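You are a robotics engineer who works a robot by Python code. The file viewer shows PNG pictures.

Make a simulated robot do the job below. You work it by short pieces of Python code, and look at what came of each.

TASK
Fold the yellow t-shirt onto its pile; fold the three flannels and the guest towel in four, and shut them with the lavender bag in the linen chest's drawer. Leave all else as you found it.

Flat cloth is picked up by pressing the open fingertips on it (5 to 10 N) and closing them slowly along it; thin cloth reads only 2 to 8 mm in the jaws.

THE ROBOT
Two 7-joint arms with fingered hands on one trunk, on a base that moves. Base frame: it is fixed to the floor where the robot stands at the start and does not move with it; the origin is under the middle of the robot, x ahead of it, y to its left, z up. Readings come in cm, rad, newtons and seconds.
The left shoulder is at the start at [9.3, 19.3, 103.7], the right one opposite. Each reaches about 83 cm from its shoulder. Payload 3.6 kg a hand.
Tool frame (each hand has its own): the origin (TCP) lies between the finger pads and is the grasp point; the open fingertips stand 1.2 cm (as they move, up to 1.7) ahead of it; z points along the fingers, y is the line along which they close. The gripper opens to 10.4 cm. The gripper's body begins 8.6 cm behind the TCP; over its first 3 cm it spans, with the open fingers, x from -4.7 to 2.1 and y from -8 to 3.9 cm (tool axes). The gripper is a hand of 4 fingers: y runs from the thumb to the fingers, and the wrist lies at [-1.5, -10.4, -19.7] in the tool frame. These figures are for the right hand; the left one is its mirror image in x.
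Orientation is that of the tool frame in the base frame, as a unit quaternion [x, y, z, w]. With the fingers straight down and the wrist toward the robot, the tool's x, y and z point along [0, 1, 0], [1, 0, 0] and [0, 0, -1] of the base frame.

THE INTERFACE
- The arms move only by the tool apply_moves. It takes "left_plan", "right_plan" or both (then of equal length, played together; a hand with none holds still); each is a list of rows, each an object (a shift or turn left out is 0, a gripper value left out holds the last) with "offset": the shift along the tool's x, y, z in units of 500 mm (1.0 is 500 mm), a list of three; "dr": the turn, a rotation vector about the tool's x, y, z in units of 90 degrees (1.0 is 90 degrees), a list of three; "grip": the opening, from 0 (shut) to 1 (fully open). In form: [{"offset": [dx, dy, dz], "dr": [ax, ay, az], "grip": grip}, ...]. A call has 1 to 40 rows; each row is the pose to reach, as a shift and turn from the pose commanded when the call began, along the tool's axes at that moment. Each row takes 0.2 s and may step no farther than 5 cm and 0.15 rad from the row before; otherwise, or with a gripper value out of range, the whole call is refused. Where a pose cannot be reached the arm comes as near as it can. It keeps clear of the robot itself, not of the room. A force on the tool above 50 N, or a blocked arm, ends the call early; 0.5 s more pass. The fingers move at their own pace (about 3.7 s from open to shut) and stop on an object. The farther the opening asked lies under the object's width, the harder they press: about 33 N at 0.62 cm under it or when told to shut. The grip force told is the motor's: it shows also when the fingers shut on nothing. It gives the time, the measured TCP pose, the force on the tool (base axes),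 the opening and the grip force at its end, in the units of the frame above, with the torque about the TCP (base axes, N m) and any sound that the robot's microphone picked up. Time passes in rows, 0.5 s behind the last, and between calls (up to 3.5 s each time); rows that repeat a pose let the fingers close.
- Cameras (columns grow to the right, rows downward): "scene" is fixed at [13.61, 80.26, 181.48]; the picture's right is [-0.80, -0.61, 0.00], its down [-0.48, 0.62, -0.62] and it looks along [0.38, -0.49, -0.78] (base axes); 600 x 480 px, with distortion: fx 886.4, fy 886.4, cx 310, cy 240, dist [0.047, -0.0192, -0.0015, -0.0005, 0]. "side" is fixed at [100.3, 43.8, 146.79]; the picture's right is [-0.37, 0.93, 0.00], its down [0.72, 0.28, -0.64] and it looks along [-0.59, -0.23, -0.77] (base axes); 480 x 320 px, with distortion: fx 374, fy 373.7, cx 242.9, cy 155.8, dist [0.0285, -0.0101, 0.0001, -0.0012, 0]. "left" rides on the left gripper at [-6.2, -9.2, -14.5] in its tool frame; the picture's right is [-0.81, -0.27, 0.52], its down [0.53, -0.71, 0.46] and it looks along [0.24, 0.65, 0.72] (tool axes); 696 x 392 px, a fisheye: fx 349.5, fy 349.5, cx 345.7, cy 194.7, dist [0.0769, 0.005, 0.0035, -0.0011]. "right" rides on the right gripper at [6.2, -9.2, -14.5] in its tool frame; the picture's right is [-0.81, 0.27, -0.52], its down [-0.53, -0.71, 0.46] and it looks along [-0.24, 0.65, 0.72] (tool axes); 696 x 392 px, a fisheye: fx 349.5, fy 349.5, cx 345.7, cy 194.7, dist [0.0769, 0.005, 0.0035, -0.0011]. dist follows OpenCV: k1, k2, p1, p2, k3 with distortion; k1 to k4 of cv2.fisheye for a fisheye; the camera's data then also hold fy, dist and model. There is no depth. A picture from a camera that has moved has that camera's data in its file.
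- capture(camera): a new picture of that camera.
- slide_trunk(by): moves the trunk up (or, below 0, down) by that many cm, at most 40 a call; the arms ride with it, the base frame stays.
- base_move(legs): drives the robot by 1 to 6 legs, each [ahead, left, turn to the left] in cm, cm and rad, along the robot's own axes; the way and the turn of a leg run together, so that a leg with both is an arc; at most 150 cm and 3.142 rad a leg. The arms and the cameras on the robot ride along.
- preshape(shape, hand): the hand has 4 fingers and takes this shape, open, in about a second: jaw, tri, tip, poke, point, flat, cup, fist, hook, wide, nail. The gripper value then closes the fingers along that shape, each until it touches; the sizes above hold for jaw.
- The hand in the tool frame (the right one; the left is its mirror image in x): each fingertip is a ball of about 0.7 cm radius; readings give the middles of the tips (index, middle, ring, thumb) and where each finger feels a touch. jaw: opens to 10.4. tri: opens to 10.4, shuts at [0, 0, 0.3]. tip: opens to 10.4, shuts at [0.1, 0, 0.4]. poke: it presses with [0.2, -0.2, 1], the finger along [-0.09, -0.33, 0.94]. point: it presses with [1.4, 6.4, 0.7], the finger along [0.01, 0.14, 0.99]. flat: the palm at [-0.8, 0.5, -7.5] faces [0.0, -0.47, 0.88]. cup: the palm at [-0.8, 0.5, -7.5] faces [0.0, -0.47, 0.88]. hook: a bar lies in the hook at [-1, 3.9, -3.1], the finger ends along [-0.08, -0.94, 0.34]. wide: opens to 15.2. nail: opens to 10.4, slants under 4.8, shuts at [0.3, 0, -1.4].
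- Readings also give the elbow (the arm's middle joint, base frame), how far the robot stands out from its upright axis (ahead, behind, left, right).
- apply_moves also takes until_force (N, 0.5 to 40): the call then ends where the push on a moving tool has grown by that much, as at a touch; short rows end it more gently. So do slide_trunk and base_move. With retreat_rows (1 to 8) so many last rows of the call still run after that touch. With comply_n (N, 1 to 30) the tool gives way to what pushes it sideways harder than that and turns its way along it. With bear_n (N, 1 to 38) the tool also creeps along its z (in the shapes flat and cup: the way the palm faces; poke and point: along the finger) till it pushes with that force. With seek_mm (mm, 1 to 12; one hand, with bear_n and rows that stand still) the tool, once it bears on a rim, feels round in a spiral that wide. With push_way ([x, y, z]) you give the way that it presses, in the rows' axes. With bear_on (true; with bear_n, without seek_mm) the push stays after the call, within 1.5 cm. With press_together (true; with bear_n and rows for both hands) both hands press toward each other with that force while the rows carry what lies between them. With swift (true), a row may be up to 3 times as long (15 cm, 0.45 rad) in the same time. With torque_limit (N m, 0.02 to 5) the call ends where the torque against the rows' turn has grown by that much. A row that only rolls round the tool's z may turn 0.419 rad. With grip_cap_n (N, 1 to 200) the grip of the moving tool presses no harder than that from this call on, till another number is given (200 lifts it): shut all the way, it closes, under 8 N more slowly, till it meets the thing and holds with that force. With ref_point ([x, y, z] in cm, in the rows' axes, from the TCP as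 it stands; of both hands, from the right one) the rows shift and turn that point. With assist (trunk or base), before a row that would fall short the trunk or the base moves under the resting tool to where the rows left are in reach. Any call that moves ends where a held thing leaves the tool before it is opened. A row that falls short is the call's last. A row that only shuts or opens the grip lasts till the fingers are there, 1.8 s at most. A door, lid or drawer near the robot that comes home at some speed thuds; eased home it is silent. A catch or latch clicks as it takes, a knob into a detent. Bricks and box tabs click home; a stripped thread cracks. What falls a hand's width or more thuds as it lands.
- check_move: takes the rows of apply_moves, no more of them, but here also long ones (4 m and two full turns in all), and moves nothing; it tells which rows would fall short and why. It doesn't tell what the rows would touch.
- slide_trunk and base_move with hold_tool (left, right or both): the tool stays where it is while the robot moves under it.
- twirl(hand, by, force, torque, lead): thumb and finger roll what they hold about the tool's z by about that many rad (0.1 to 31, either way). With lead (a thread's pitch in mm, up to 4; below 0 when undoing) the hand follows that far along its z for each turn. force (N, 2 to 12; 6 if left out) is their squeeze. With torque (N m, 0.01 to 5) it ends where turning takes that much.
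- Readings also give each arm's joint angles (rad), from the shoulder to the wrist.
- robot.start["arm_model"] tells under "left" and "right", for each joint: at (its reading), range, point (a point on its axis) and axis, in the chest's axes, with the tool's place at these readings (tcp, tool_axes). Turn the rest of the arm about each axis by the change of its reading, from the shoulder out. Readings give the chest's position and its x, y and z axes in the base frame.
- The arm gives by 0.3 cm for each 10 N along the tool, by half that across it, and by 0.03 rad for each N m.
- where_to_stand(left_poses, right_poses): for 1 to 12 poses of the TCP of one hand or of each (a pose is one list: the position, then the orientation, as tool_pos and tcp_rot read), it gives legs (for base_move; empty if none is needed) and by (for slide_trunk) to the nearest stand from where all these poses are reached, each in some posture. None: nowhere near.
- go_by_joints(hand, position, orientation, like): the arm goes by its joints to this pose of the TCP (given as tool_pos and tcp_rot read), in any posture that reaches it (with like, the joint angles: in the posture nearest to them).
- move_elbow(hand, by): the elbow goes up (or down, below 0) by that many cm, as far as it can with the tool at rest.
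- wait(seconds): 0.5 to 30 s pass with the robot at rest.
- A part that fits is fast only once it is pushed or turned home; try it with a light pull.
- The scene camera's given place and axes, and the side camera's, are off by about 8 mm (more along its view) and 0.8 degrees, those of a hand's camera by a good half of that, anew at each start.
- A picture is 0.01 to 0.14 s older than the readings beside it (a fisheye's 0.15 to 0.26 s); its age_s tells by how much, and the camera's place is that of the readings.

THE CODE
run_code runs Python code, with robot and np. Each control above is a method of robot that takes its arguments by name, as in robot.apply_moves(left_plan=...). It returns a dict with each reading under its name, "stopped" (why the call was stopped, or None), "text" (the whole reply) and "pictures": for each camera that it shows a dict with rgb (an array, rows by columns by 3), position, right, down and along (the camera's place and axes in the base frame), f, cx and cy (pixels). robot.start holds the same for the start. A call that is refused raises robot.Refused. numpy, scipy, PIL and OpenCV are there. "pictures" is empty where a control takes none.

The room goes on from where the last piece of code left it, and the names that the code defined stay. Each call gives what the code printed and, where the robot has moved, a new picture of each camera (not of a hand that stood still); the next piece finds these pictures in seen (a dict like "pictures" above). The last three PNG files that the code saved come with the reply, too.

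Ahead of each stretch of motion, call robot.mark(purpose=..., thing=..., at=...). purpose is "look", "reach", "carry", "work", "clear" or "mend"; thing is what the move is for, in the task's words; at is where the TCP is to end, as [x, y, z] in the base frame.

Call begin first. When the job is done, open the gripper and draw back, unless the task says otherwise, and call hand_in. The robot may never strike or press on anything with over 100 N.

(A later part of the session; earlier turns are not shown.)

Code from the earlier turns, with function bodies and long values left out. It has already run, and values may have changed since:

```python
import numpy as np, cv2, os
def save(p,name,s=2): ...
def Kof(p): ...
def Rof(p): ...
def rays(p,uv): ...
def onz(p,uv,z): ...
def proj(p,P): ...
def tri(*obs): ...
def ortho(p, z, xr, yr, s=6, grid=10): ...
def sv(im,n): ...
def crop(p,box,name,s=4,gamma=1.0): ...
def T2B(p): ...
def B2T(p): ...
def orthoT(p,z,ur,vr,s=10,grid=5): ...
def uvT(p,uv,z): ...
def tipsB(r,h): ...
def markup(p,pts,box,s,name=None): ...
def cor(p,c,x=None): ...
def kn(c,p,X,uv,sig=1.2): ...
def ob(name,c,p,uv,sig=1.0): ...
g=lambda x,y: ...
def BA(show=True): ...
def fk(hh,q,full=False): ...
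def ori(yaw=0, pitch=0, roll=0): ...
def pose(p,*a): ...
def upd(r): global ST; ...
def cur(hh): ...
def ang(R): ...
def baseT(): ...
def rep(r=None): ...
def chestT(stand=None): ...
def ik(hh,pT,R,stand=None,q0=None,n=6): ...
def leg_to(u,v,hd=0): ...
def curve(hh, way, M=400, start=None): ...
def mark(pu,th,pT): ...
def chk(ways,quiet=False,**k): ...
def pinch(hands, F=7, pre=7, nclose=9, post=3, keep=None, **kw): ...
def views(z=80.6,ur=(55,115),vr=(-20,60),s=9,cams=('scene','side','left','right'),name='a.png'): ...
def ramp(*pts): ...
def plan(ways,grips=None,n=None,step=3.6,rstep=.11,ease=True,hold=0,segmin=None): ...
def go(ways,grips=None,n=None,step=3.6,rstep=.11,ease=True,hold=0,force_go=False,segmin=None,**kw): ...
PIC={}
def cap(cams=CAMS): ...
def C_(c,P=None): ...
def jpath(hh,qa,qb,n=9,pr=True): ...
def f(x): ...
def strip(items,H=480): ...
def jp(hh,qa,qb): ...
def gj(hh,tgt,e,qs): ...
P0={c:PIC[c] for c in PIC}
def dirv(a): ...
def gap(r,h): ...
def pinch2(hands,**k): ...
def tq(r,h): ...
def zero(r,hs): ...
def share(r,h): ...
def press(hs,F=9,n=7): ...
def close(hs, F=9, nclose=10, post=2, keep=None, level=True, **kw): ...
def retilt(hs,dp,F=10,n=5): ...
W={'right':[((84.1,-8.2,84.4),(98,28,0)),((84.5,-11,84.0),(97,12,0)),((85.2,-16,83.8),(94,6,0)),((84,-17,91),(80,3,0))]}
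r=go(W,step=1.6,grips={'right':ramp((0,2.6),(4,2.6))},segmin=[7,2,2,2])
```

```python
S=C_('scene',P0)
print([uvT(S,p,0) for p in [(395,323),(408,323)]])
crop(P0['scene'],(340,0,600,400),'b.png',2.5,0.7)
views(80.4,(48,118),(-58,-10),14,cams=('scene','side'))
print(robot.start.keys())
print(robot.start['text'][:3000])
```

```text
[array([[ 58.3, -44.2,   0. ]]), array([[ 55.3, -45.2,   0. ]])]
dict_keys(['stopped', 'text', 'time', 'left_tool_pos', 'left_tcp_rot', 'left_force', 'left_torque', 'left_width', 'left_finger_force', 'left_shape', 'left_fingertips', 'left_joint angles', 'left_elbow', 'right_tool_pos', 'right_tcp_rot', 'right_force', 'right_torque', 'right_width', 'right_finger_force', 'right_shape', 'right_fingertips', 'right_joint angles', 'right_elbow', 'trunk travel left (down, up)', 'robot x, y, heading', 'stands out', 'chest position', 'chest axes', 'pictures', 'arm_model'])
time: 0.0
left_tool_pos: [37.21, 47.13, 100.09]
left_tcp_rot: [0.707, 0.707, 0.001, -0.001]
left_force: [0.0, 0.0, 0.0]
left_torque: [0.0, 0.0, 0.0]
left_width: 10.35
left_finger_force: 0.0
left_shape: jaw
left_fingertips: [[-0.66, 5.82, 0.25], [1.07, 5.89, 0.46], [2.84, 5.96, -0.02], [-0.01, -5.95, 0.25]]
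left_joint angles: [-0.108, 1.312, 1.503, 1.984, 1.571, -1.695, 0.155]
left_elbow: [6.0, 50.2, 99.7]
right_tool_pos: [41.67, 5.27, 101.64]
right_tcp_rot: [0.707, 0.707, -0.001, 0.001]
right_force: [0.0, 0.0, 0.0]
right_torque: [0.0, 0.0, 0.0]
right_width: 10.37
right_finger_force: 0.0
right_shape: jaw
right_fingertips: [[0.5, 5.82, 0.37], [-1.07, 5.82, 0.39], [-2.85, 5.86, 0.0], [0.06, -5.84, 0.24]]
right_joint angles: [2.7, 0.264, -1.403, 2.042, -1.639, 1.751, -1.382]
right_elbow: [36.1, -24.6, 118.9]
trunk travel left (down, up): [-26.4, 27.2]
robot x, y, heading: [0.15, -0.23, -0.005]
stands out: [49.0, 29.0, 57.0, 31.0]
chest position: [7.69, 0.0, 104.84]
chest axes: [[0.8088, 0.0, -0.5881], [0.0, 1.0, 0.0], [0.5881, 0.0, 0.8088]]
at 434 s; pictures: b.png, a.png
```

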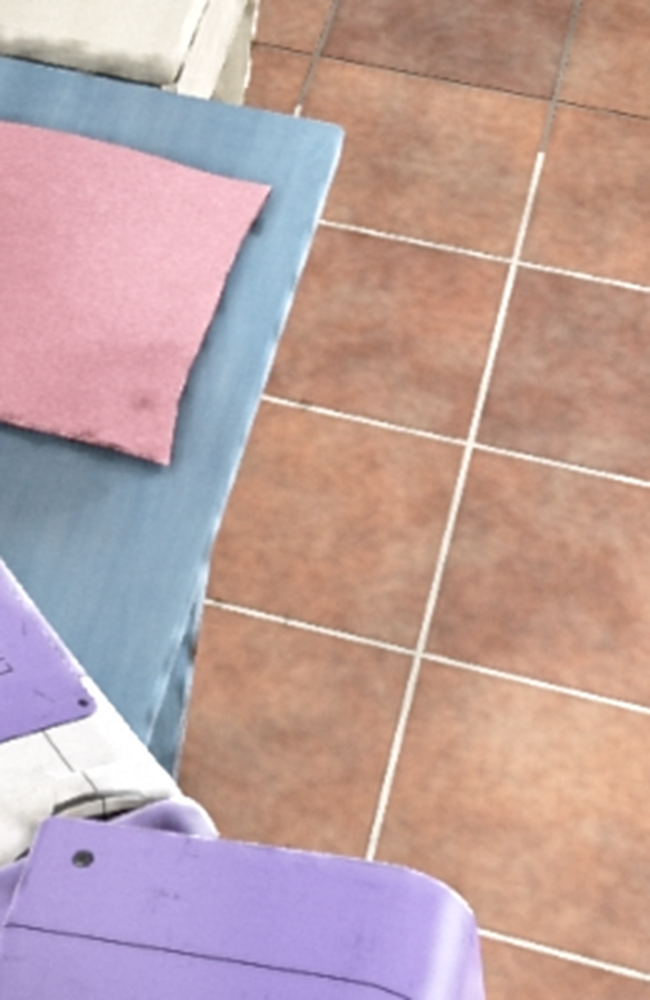

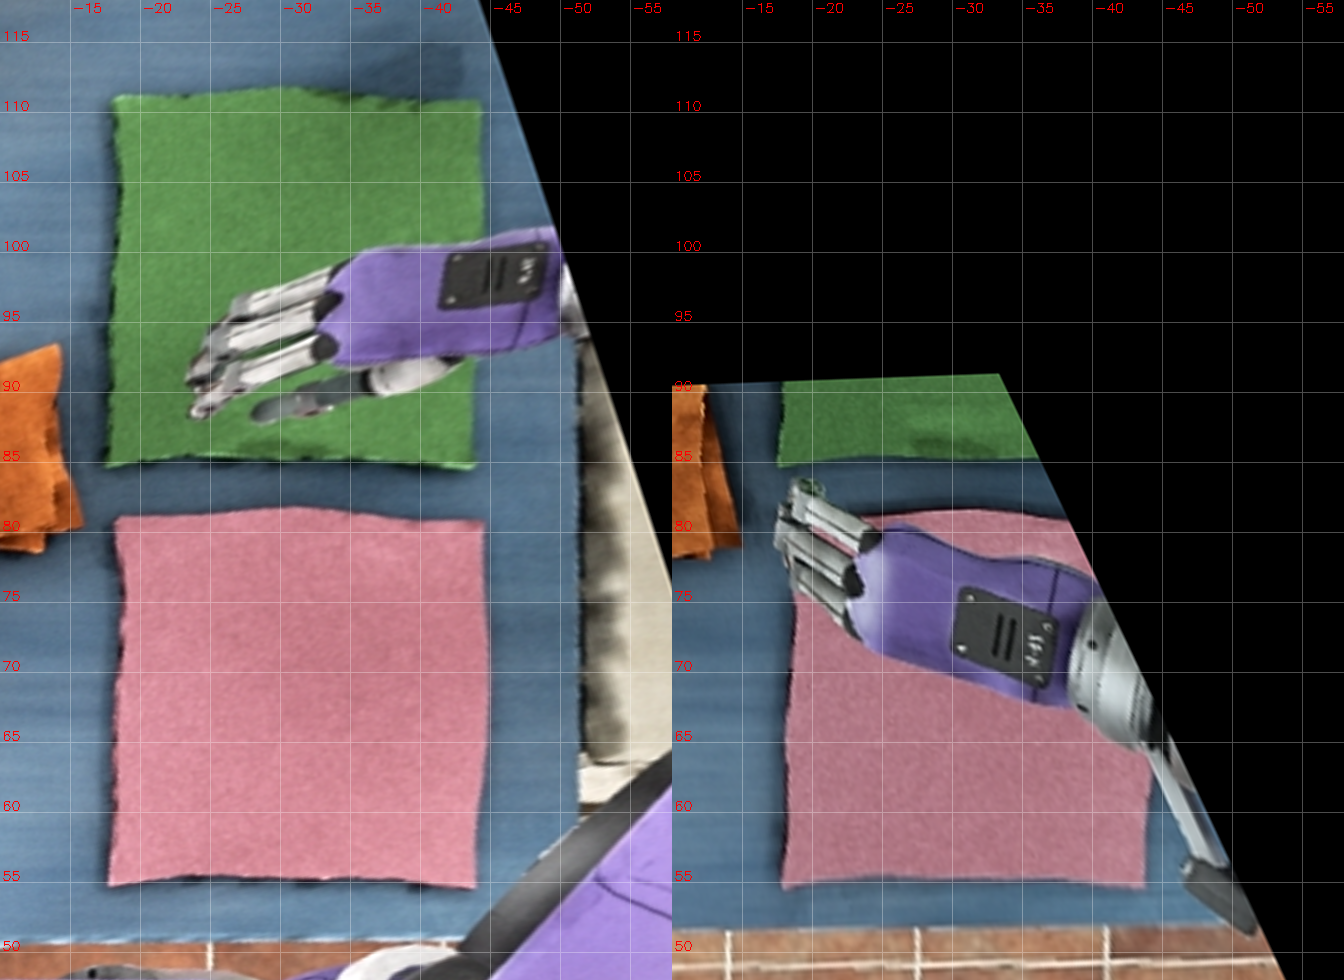

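```python
def shifted(p,bu,bv):
    q=dict(p);q['position']=np.array(p['position'])-T2B((bu,bv,0));return q
D=C_('side')
X,e=tri((shifted(D,24.3,9.8),(233,97)),(shifted(D,32.1,.3),(200,115)),(shifted(D,34,36.2),(318,122)));print('link top rel',B2T(X).round(1),e)
S=C_('scene')
crop(PIC['scene'],(330,300,600,480),'b.png',4,0.8)
crop(PIC['side'],(150,0,330,180),'c.png',5,0.8)
r=robot.where_to_stand(left_poses=[pose((108.8,-20.8,81.4),0,3,0)],right_poses=[pose((108.6,-41.5,81.4),0,3,0)]);print(r['text'])
for bu,bv in[(34,-16.5),(35,-16.5),(36,-16.5),(37,-16.5)]:
    b=baseT();du,dv=b[0]-bu,b[1]-bv
    W={'left':[((108.8+du,-20.8+dv,81.4),(-5,3,0))],'right':[((108.6+du,-41.5+dv,81.4),(5,3,0))]}
    print(bu,bv);chk(W)
```

```text
link top rel [-5.7 -9.  66.8] [0.32, 0.28, 0.08]
legs: [[15.0, -15.0, 0.0]]
by: -10.0
34 -16.5
14 rows: ['left hand would fall short: row 14 (row 14: the arm is stretched; short by 0.9 cm and 0.017 rad; the last pose is in reach with the trunk moved by -5.0 cm; with assist the robot looks for a place from which the rows are in reach)']
35 -16.5
14 rows: ['every row is in reach']
36 -16.5
14 rows: ['every row is in reach']
37 -16.5
14 rows: ['every row is in reach']
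at 434 s; pictures: scene, side, b.png, c.png
```

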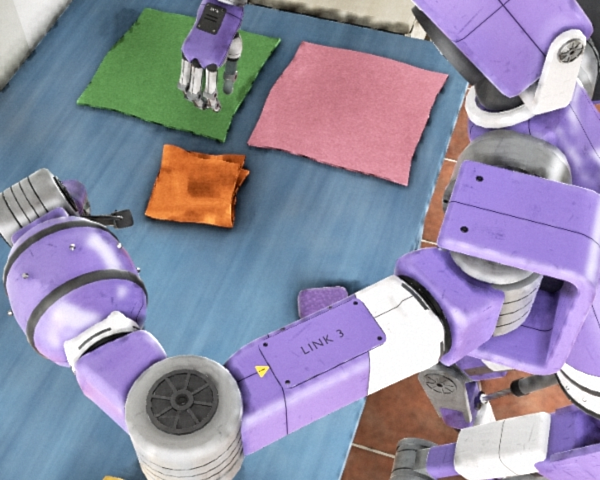

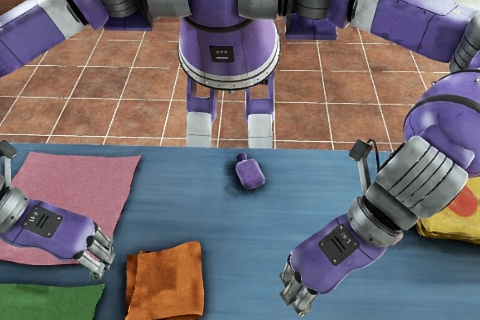

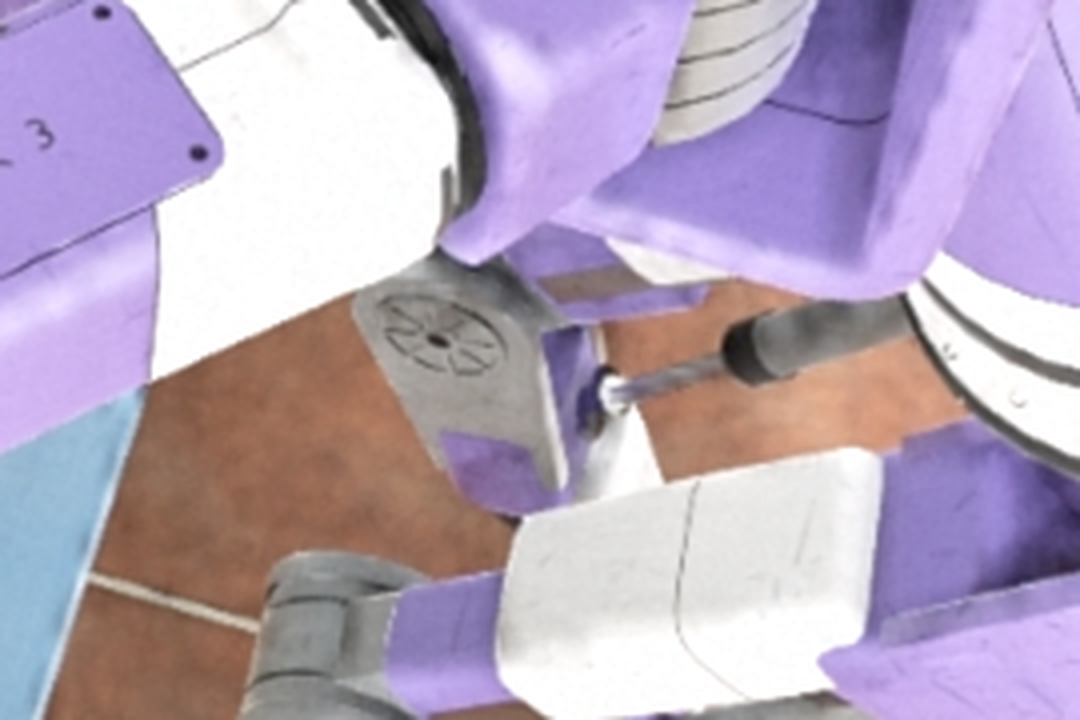

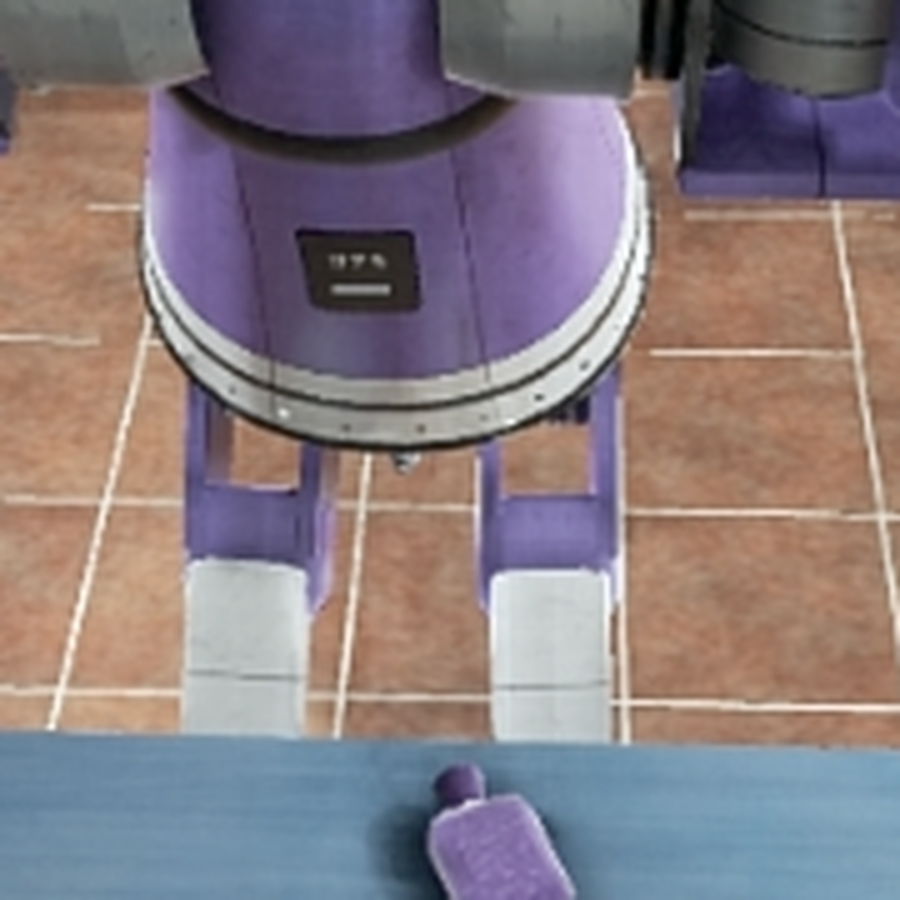

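```python
mark('reach','green flannel',(108.4,-31,81.4))
r=robot.base_move(legs=[leg_to(36,-24,0)]);rep(r)
W={'left':[((104,-18,89),(-15,1,0)),((108.3,-21,85),(-2,1,0)),((108.3,-21,82.2),(0,1,0))],
   'right':[((103,-41.4,89),(20,1,0)),((108.0,-41.4,85),(3,1,0)),((108.0,-41.4,82.2),(0,1,0))]}
r=go(W,grips={'left':3.1,'right':3.1})
zero(r,['left','right'])
cap()
views(80.3,(80,116),(-50,-12),15)
```

```text
t 437.2 stopped: None []
  left [91.9 -7.5 94. ] ypr [-58.   0.  -0.] F [ 0.  -0.2 -0.1] w 2.99 gf 0.0 elb [ 64.  19. 114.] q [ 2.12  0.96 -1.58  1.66  1.8  -0.96 -0.38]
  right [ 87.9 -41.5  90.9] ypr [80.  3.  0.] F [ 0.4 -0.3  0. ] w 2.73 gf 0.0 elb [ 63. -67. 106.] q [ 1.68  0.94 -1.08  1.64  1.84 -1.23 -0.83]
  base [ 35.9 -24.2   0. ] chest [ 41.8 -24.4 114.4] trunk [-36.7, 16.9] out [62.0, 27.0, 50.0, 50.0]
t 440.9 stopped: None []
  left [108.3 -21.1  82.2] ypr [-0.  1.  0.] F [ 0.1 -0.1  0.1] w 3.04 gf 0.3 elb [ 75.  -4. 109.] q [ 1.98  0.14 -1.78  0.85  1.07 -0.87  0.97]
  right [108.  -41.5  82.2] ypr [-0.  1.  0.] F [ 0.5 -0.2  0.1] w 3.15 gf 0.1 elb [ 71. -55. 104.] q [ 1.75  0.47 -1.28  1.04  0.85 -0.97  0.67]
  base [ 35.9 -24.2   0. ] chest [ 41.8 -24.5 114.3] trunk [-36.7, 16.9] out [78.0, 27.0, 28.0, 38.0]
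at 441 s; pictures: scene, right, left, side, a.png
```

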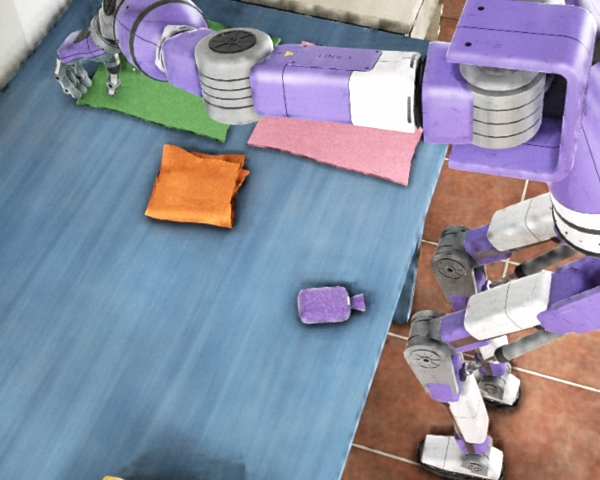

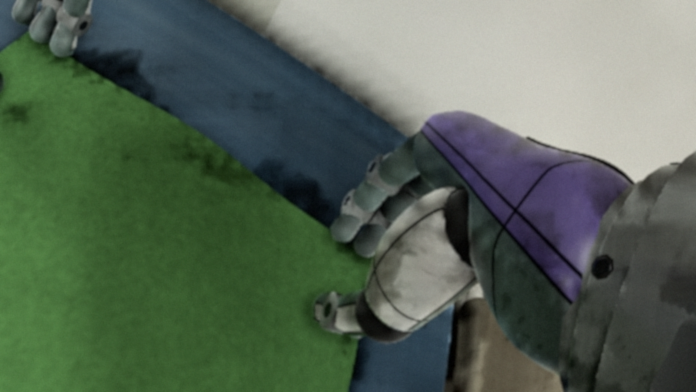

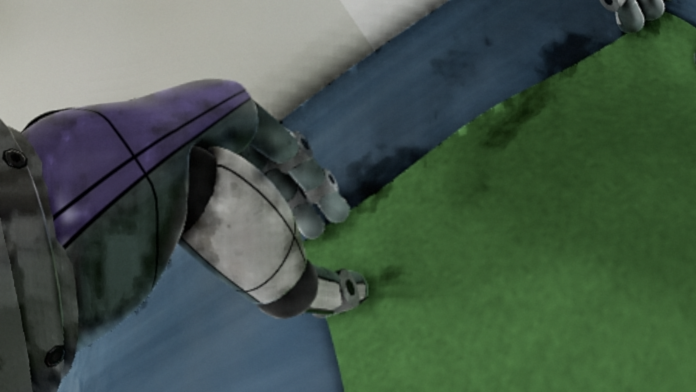

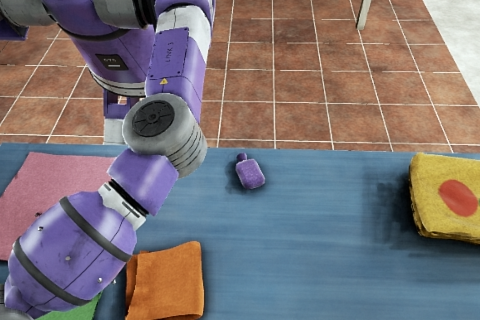

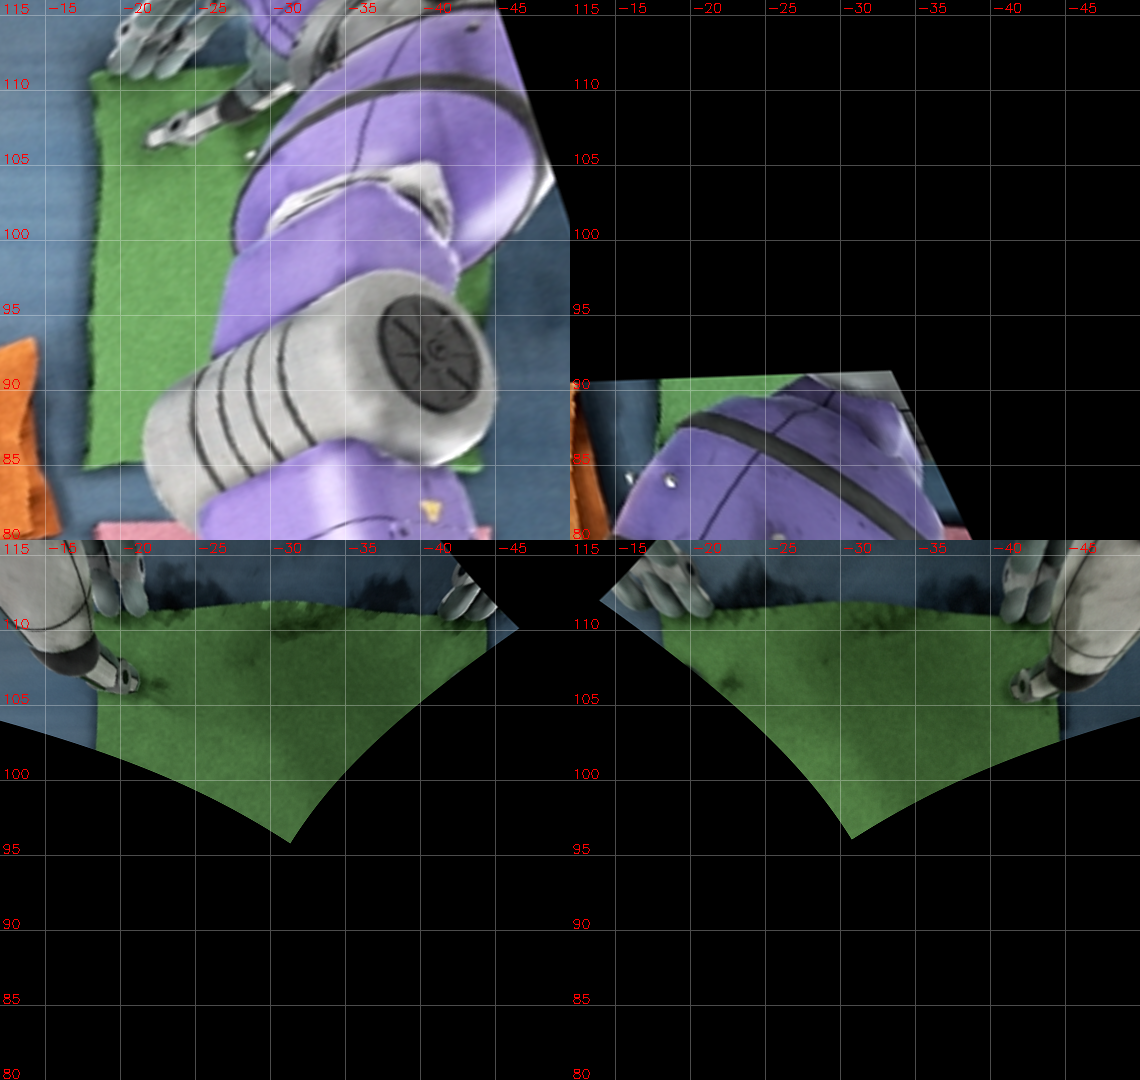

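```python
def grab(hs,F=9,keep=None,level=False,cap_n=20,n=7,target=.5):
    r,s=press(hs,F,n)
    if any(not(target-.24<x<target+.24) for x in s):
        dp=[float(np.clip(-(x-target)*5.5,-4,4)) if np.isfinite(x) else 0 for x in s]
        r,s=retilt(hs,dp,F,4)
    return close(hs,F=F,keep=keep,level=level,grip_cap_n=cap_n)
mark('work','green flannel',(107,-31,81.3))
ok=grab(['left','right'],keep={'left':-.7,'right':-.7})
cap()
views(80.3,(80,116),(-50,-12),15,cams=('scene','left','right'))
```

```text
t 442.8 stopped: None []
  left [108.3 -21.1  81.4] ypr [-0.  1. -0.] F [-0.9 -0.5  9.4] w 3.2 gf 11.0 elb [ 74.  -4. 108.] q [ 1.96  0.13 -1.77  0.82  1.06 -0.85  0.96]
  right [108.  -41.4  81.5] ypr [0. 1. 0.] F [-0.5 -0.5  9.2] w 2.86 gf 0.1 elb [ 71. -55. 104.] q [ 1.74  0.46 -1.27  1.02  0.84 -0.95  0.66]
  base [ 35.9 -24.2   0. ] chest [ 41.6 -24.5 114.3] trunk [-36.7, 16.9] out [78.0, 27.0, 28.0, 38.0]
left Fz 9.3 load at y -2.04 thumb share 0.94 tips z [81.1  81.11 81.45 81.12]
right Fz 9.1 load at y -0.16 thumb share 0.51 tips z [81.02 81.22 81.54 81.17]
t 444.1 stopped: None []
  left [108.5 -21.1  81.3] ypr [-0. -1. -0.] F [ 0.7  0.1 10.6] w 2.16 gf 0.7 elb [ 74.  -5. 108.] q [ 1.95  0.1  -1.75  0.74  1.12 -0.86  0.89]
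  right [108.  -41.3  81.3] ypr [0. 1. 0.] F [1.3 0.2 5.1] w 2.76 gf 6.5 elb [ 71. -55. 104.] q [ 1.74  0.46 -1.27  1.02  0.84 -0.95  0.66]
  base [ 35.9 -24.2   0. ] chest [ 41.7 -24.5 114.3] trunk [-36.7, 16.9] out [78.0, 27.0, 27.0, 38.0]
left Fz 10.5 load at y 0.56 thumb share 0.35 tips z [81.02 81.   81.33 81.16]
right Fz 5.0 load at y 2.35 thumb share -0.15 tips z [81.17 81.09 81.3  81.37]
t 447.1 stopped: None []
  left [107.9 -21.1  81.3] ypr [-0. -1. -0.] F [ 2.4 -1.9  8.9] w 1.07 gf 20.0 elb [ 74.  -4. 108.] q [ 1.96  0.13 -1.75  0.81  1.09 -0.87  0.94]
  right [107.4 -41.3  81.3] ypr [0. 2. 0.] F [3.1 0.6 9.1] w 1.27 gf 20.3 elb [ 71. -56. 103.] q [ 1.73  0.48 -1.27  1.08  0.82 -0.96  0.7 ]
  base [ 35.9 -24.2   0. ] chest [ 41.7 -24.5 114.3] trunk [-36.7, 16.9] out [77.0, 27.0, 28.0, 39.0]
left gap,thumb z (1.49, -0.06) [[109.0, -21.6, 81.0], [108.9, -20.0, 81.0], [108.7, -18.5, 81.2], [107.4, -21.2, 81.3]]
right gap,thumb z (1.55, 0.0) [[108.7, -40.8, 81.0], [108.7, -42.4, 81.2], [108.5, -44.0, 81.3], [107.1, -41.2, 81.3]]
HOLD OK
at 447 s; pictures: scene, right, left, side, a.png
```

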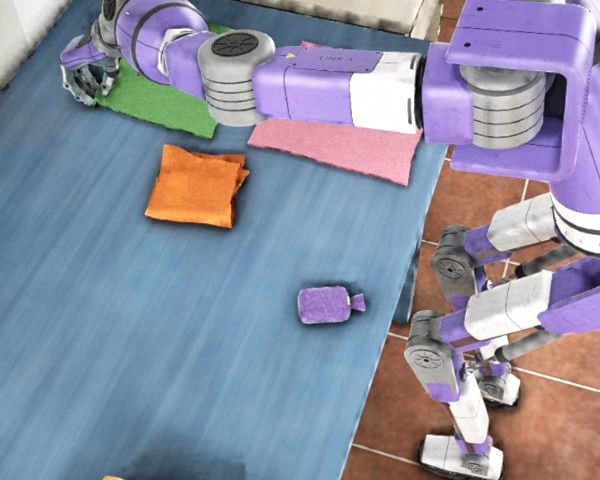

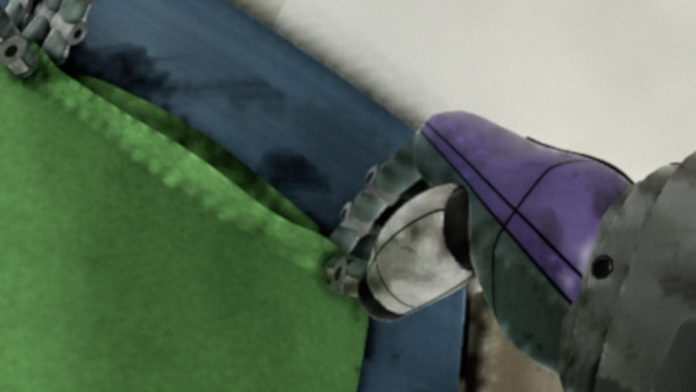

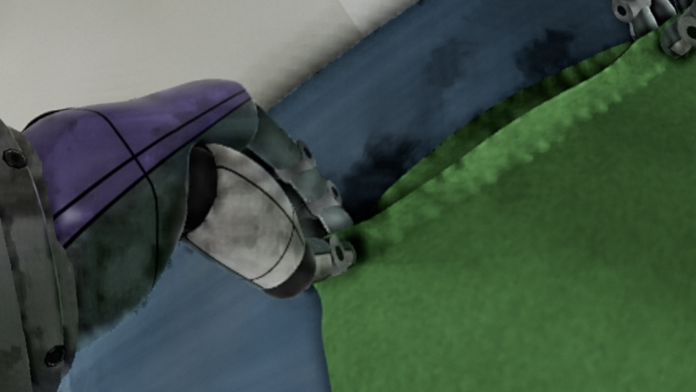

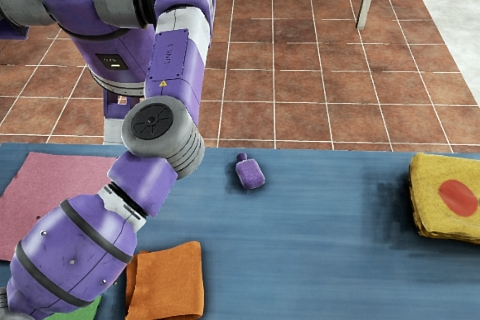

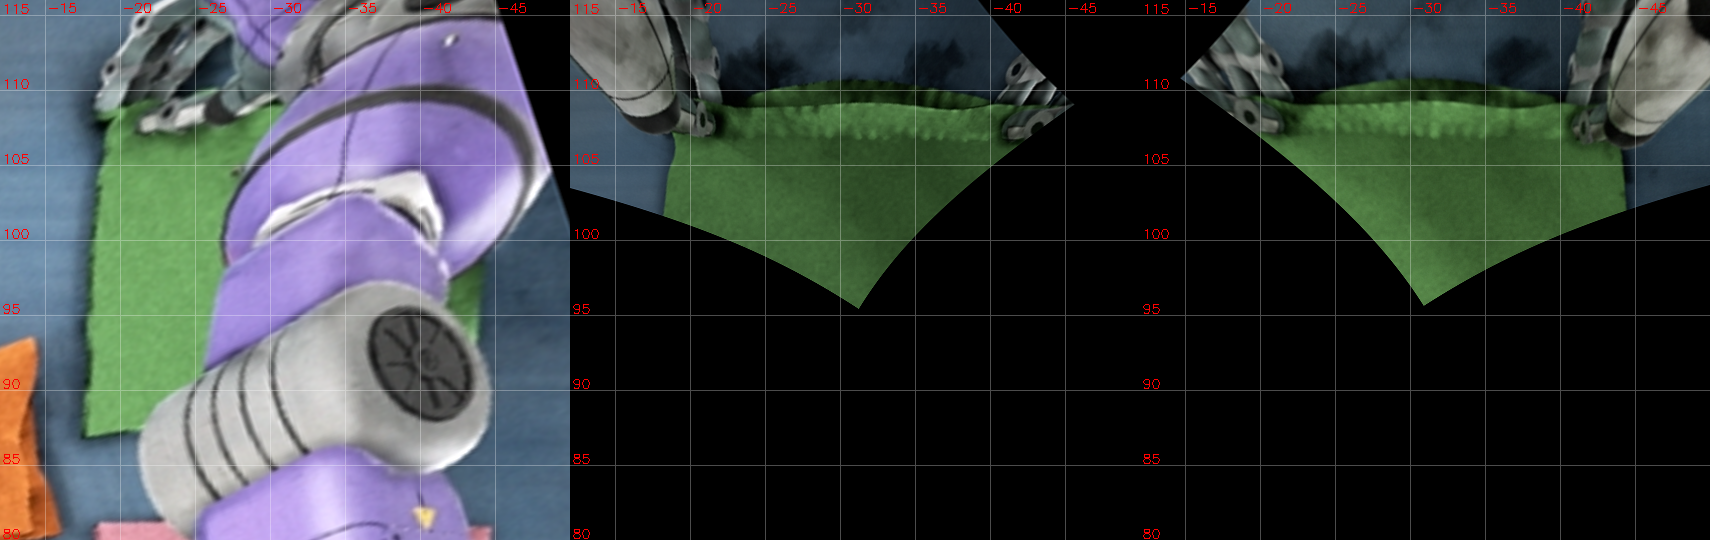

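```python
mark('work','green flannel',(92.4,-31,83.1))
def arc2(uvs): return {h:[((u+d,v,z),(0,p,0)) for u,z,p in uvs] for h,v,d in(('left',-21.0,0),('right',-41.2,-.2))}
r=go(arc2([(106.7,84.5,4),(101,88,14),(95.6,86.3,24),(92.5,83.1,28)]),step=1.8)
print(gap(r,'left'),gap(r,'right'))
cap()
views(80.4,(80,110),(-50,-12),15,cams=('scene','side'))
```

```text
t 450.4 stopped: None []
  left [ 92.3 -20.9  83. ] ypr [-0. 27.  1.] F [ 0.3 -0.7  0.1] w 0.68 gf 19.9 elb [ 72.   7. 107.] q [ 1.93  0.49 -1.97  1.98  0.07 -1.43  1.9 ]
  right [ 92.1 -41.3  82.9] ypr [-0. 28. -0.] F [0.3 0.1 0.4] w 0.75 gf 20.0 elb [ 59. -67. 100.] q [ 1.34  0.94 -1.29  2.1  -0.1  -1.14  1.44]
  base [ 35.9 -24.2   0. ] chest [ 41.8 -24.5 114.3] trunk [-36.7, 16.9] out [60.0, 27.0, 38.0, 50.0]
(1.53, 0.11) (1.51, 0.09)
at 450 s; pictures: scene, right, left, side, a.png
```

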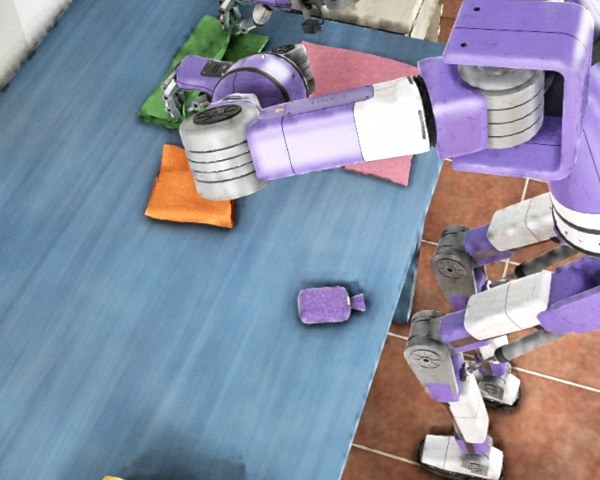

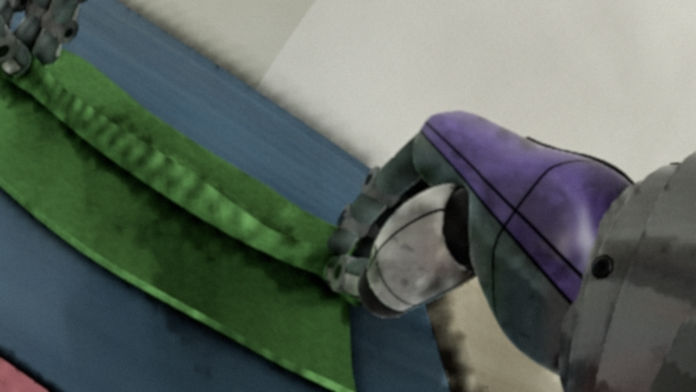

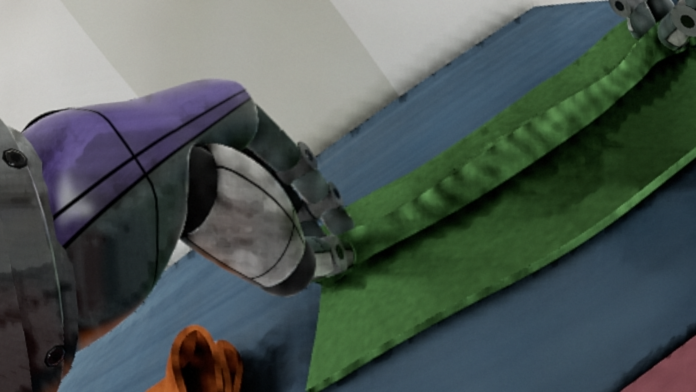

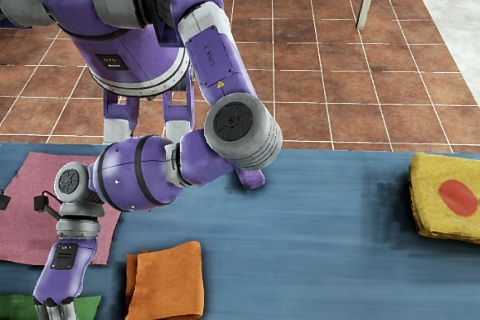

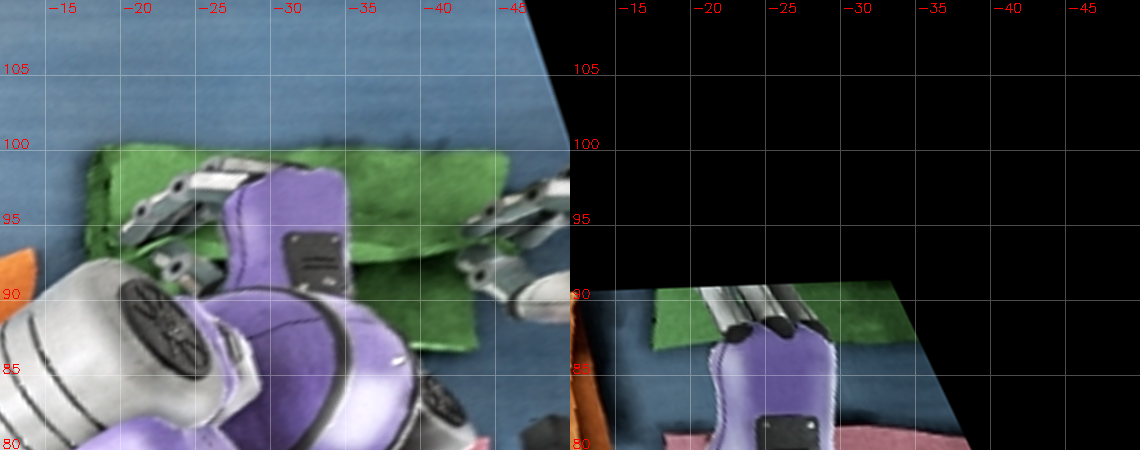

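```python
mark('clear','green flannel',(84,-31,91))
W=arc2([(91.7,83.9,26),(88.5,83.5,10),(83.5,83.3,5)])
W['left'].append(((85,-14,93),(-25,2,0)));W['right'].append(((84,-41,92),(30,2,0)))
r=go(W,step=1.7,grips={'left':2.6,'right':2.6},segmin=[7,2,2,2])
cap()
views(80.6,(78,108),(-50,-12),15)
```

```text
t 455.4 stopped: None []
  left [ 85.  -14.   92.9] ypr [-25.   2.  -0.] F [ 0.3 -0.3  0.1] w 2.73 gf 0.0 elb [ 64.  18. 116.] q [ 2.28  0.94 -1.82  2.22  1.01 -1.    1.04]
  right [ 84.  -41.   92.1] ypr [30.  2. -0.] F [ 0.3 -0.1  0. ] w 2.68 gf 0.0 elb [ 58. -71. 108.] q [ 1.72  1.15 -1.19  2.22  1.11 -1.09  0.58]
  base [ 35.9 -24.2   0. ] chest [ 41.8 -24.5 114.3] trunk [-36.7, 16.9] out [56.0, 27.0, 50.0, 54.0]
at 455 s; pictures: scene, right, left, side, a.png
```

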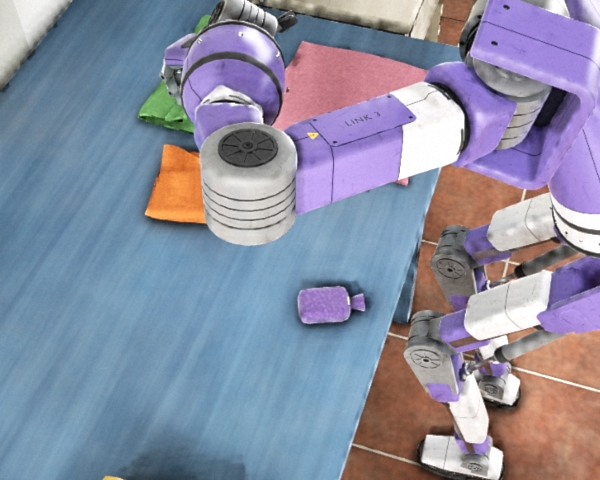

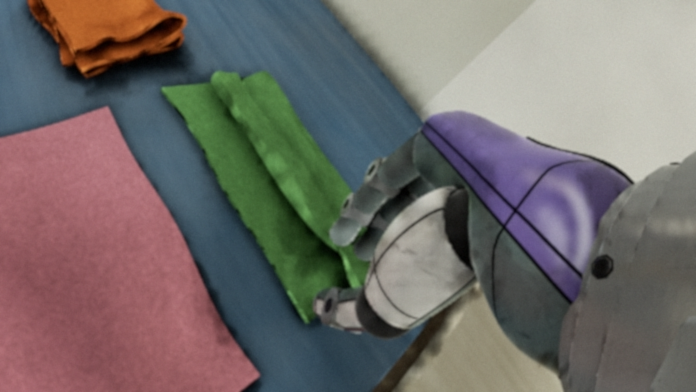

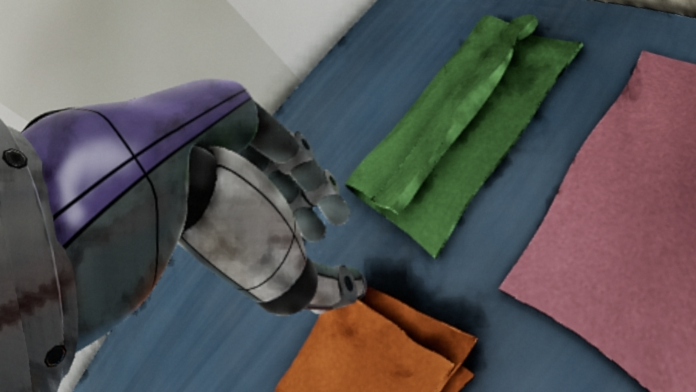

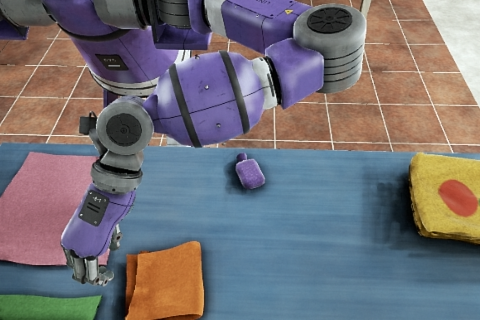

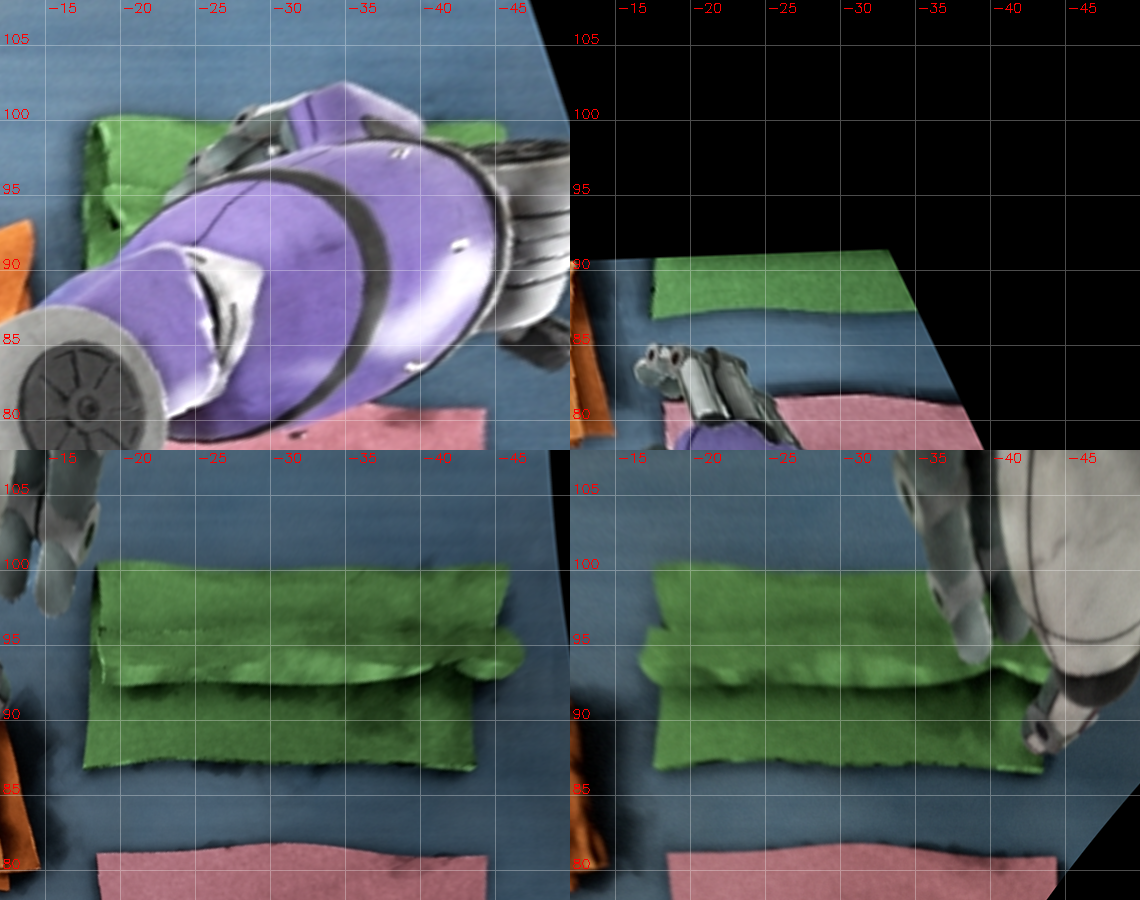

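```python
mark('mend','green flannel',(83,-31,82.6))
def arc2(uvs,vl=-21.8,vr=-40.3): return {h:[((u,v,z),(0,p,0)) for u,z,p in uvs] for h,v in(('left',vl),('right',vr))}
W=arc2([(94.3,87,0),(94,82.8,0),(89,82.6,0),(83,82.6,0)])
W['left'].append(((84,-15,92),(-25,2,0)));W['right'].append(((83,-41,91),(30,2,0)))
r=go(W,step=2.2,grips={'left':3.6,'right':3.6},segmin=[2,3,3,3,2])
cap()
views(80.6,(76,106),(-50,-12),15,cams=('left','right'))
```

```text
t 460.5 stopped: None []
  left [ 84.  -15.   92.1] ypr [-25.   2.  -0.] F [ 0.1 -0.1 -0.1] w 3.69 gf 0.0 elb [ 64.  18. 117.] q [ 2.32  0.91 -1.88  2.24  0.98 -0.99  1.11]
  right [ 83.1 -41.   91. ] ypr [30.  2. -0.] F [ 0.2 -0.2 -0.1] w 3.56 gf 0.1 elb [ 57. -71. 108.] q [ 1.71  1.17 -1.22  2.26  1.06 -1.07  0.62]
  base [ 35.9 -24.2   0. ] chest [ 41.8 -24.5 114.3] trunk [-36.7, 16.9] out [55.0, 27.0, 49.0, 54.0]
at 460 s; pictures: scene, right, left, side, a.png
```

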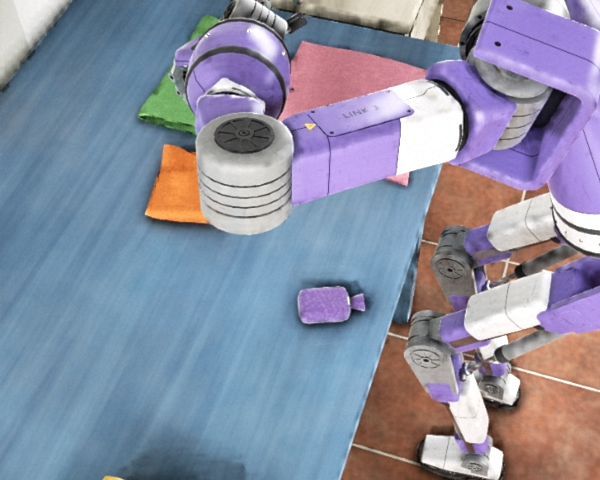

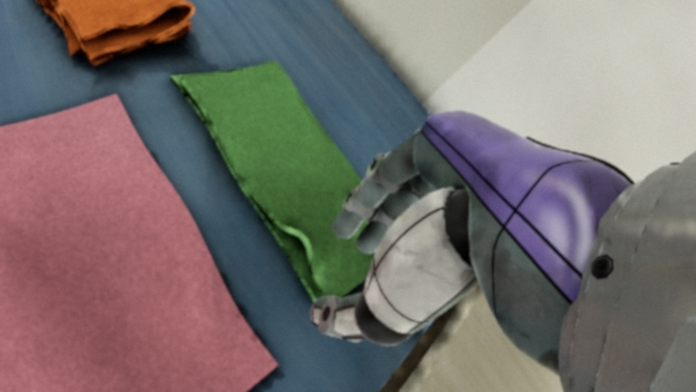

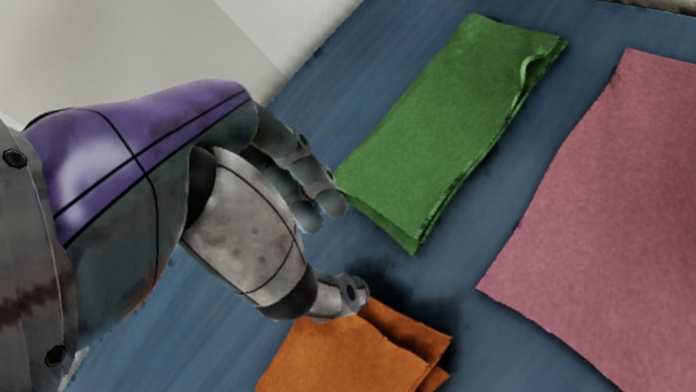

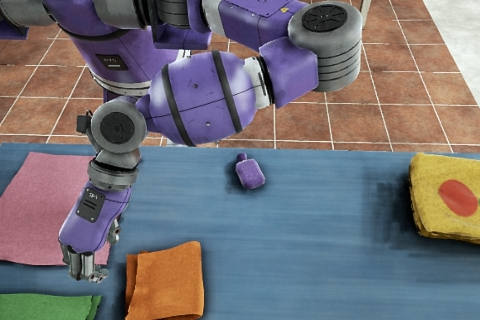

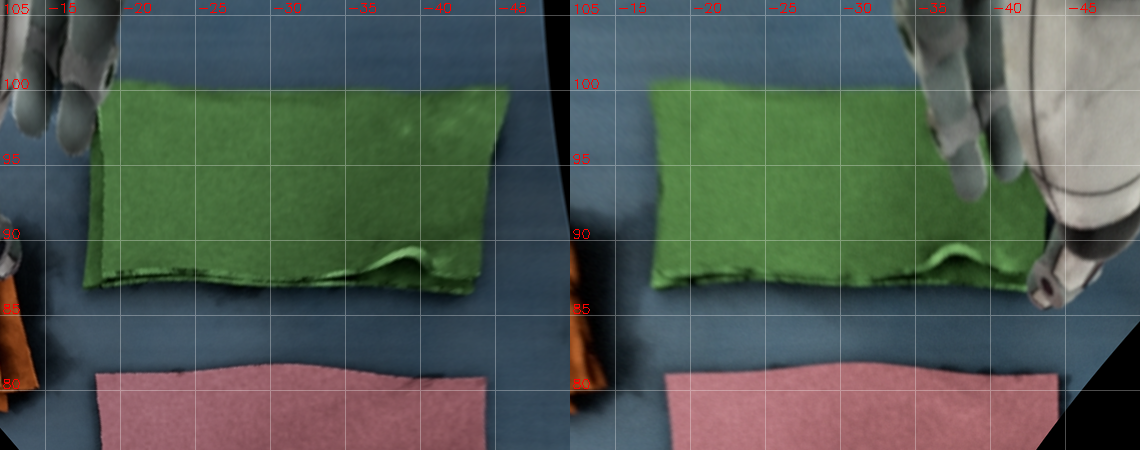

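```python
mark('reach','green flannel',(91.7,-20.8,81.6))
W={'right':[((89,-30,90),(70,1,0)),((91.7,-21,85.5),(89,0,0)),((91.7,-20.9,82.5),(90,-1.5,0))],
   'left':[((90,-2,95),(-45,1,0)),((95,3,95),(-56,0,0)),((96,4,95),(-58,0,0))]}
r=go(W,grips={'right':3.1,'left':3.0})
zero(r,['right'])
mark('work','green flannel',(91.7,-22,81.6))
ok=grab(['right'],F=10,keep={'right':-.8},cap_n=22,target=.42)
cap()
sv(np.hstack([strip([(PIC['left'],(340,0,620,200))],600),strip([(PIC['right'],(200,130,460,392))],600)]),'b.png')
```

```text
t 463.6 stopped: None []
  left [96.  4. 95.] ypr [-58.   0.   0.] F [ 0.2 -0.3  0.2] w 2.91 gf 0.1 elb [ 63.  19. 116.] q [ 2.24  0.98 -1.74  1.28  2.13 -1.06 -0.85]
  right [ 91.6 -20.8  82.4] ypr [90. -1.  0.] F [ 0.3 -0.2  0. ] w 2.86 gf 0.0 elb [ 72. -51. 104.] q [ 1.75  0.32 -1.33  1.22  1.66 -1.11 -0.82]
  base [ 35.9 -24.2   0. ] chest [ 41.8 -24.5 114.4] trunk [-36.7, 16.9] out [66.0, 27.0, 51.0, 34.0]
t 465.5 stopped: None []
  left [95.9  4.  95. ] ypr [-58.   0.   0.] F [ 0.3 -0.2  0.1] w 2.91 gf 0.0 elb [ 63.  19. 116.] q [ 2.24  0.98 -1.74  1.28  2.12 -1.06 -0.85]
  right [ 91.6 -20.7  81.6] ypr [90. -1. -0.] F [ 0.6 -0.   8.4] w 3.22 gf 13.2 elb [ 72. -51. 103.] q [ 1.74  0.32 -1.33  1.21  1.65 -1.1  -0.83]
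  base [ 35.9 -24.2   0. ] chest [ 41.7 -24.5 114.4] trunk [-36.7, 16.9] out [66.0, 27.0, 51.0, 34.0]
right Fz 8.4 load at y 0.03 thumb share 0.48 tips z [81.22 81.23 81.72 81.45]
t 468.5 stopped: None []
  left [95.9  4.  95. ] ypr [-58.   0.   0.] F [ 0.3 -0.2  0.2] w 2.91 gf 0.1 elb [ 63.  19. 116.] q [ 2.24  0.98 -1.74  1.28  2.12 -1.06 -0.85]
  right [ 91.6 -21.7  81.4] ypr [90. -1.  0.] F [-1.5  2.  10.7] w 1.04 gf 21.9 elb [ 72. -51. 103.] q [ 1.73  0.34 -1.32  1.22  1.66 -1.11 -0.85]
  base [ 35.9 -24.2   0. ] chest [ 41.7 -24.5 114.4] trunk [-36.7, 16.9] out [66.0, 27.0, 51.0, 34.0]
right gap,thumb z (1.45, 0.04) [[91.0, -20.5, 81.1], [92.6, -20.7, 81.2], [94.3, -20.9, 81.3], [91.6, -22.1, 81.4]]
HOLD OK
at 469 s; pictures: scene, right, left, side, b.png
```

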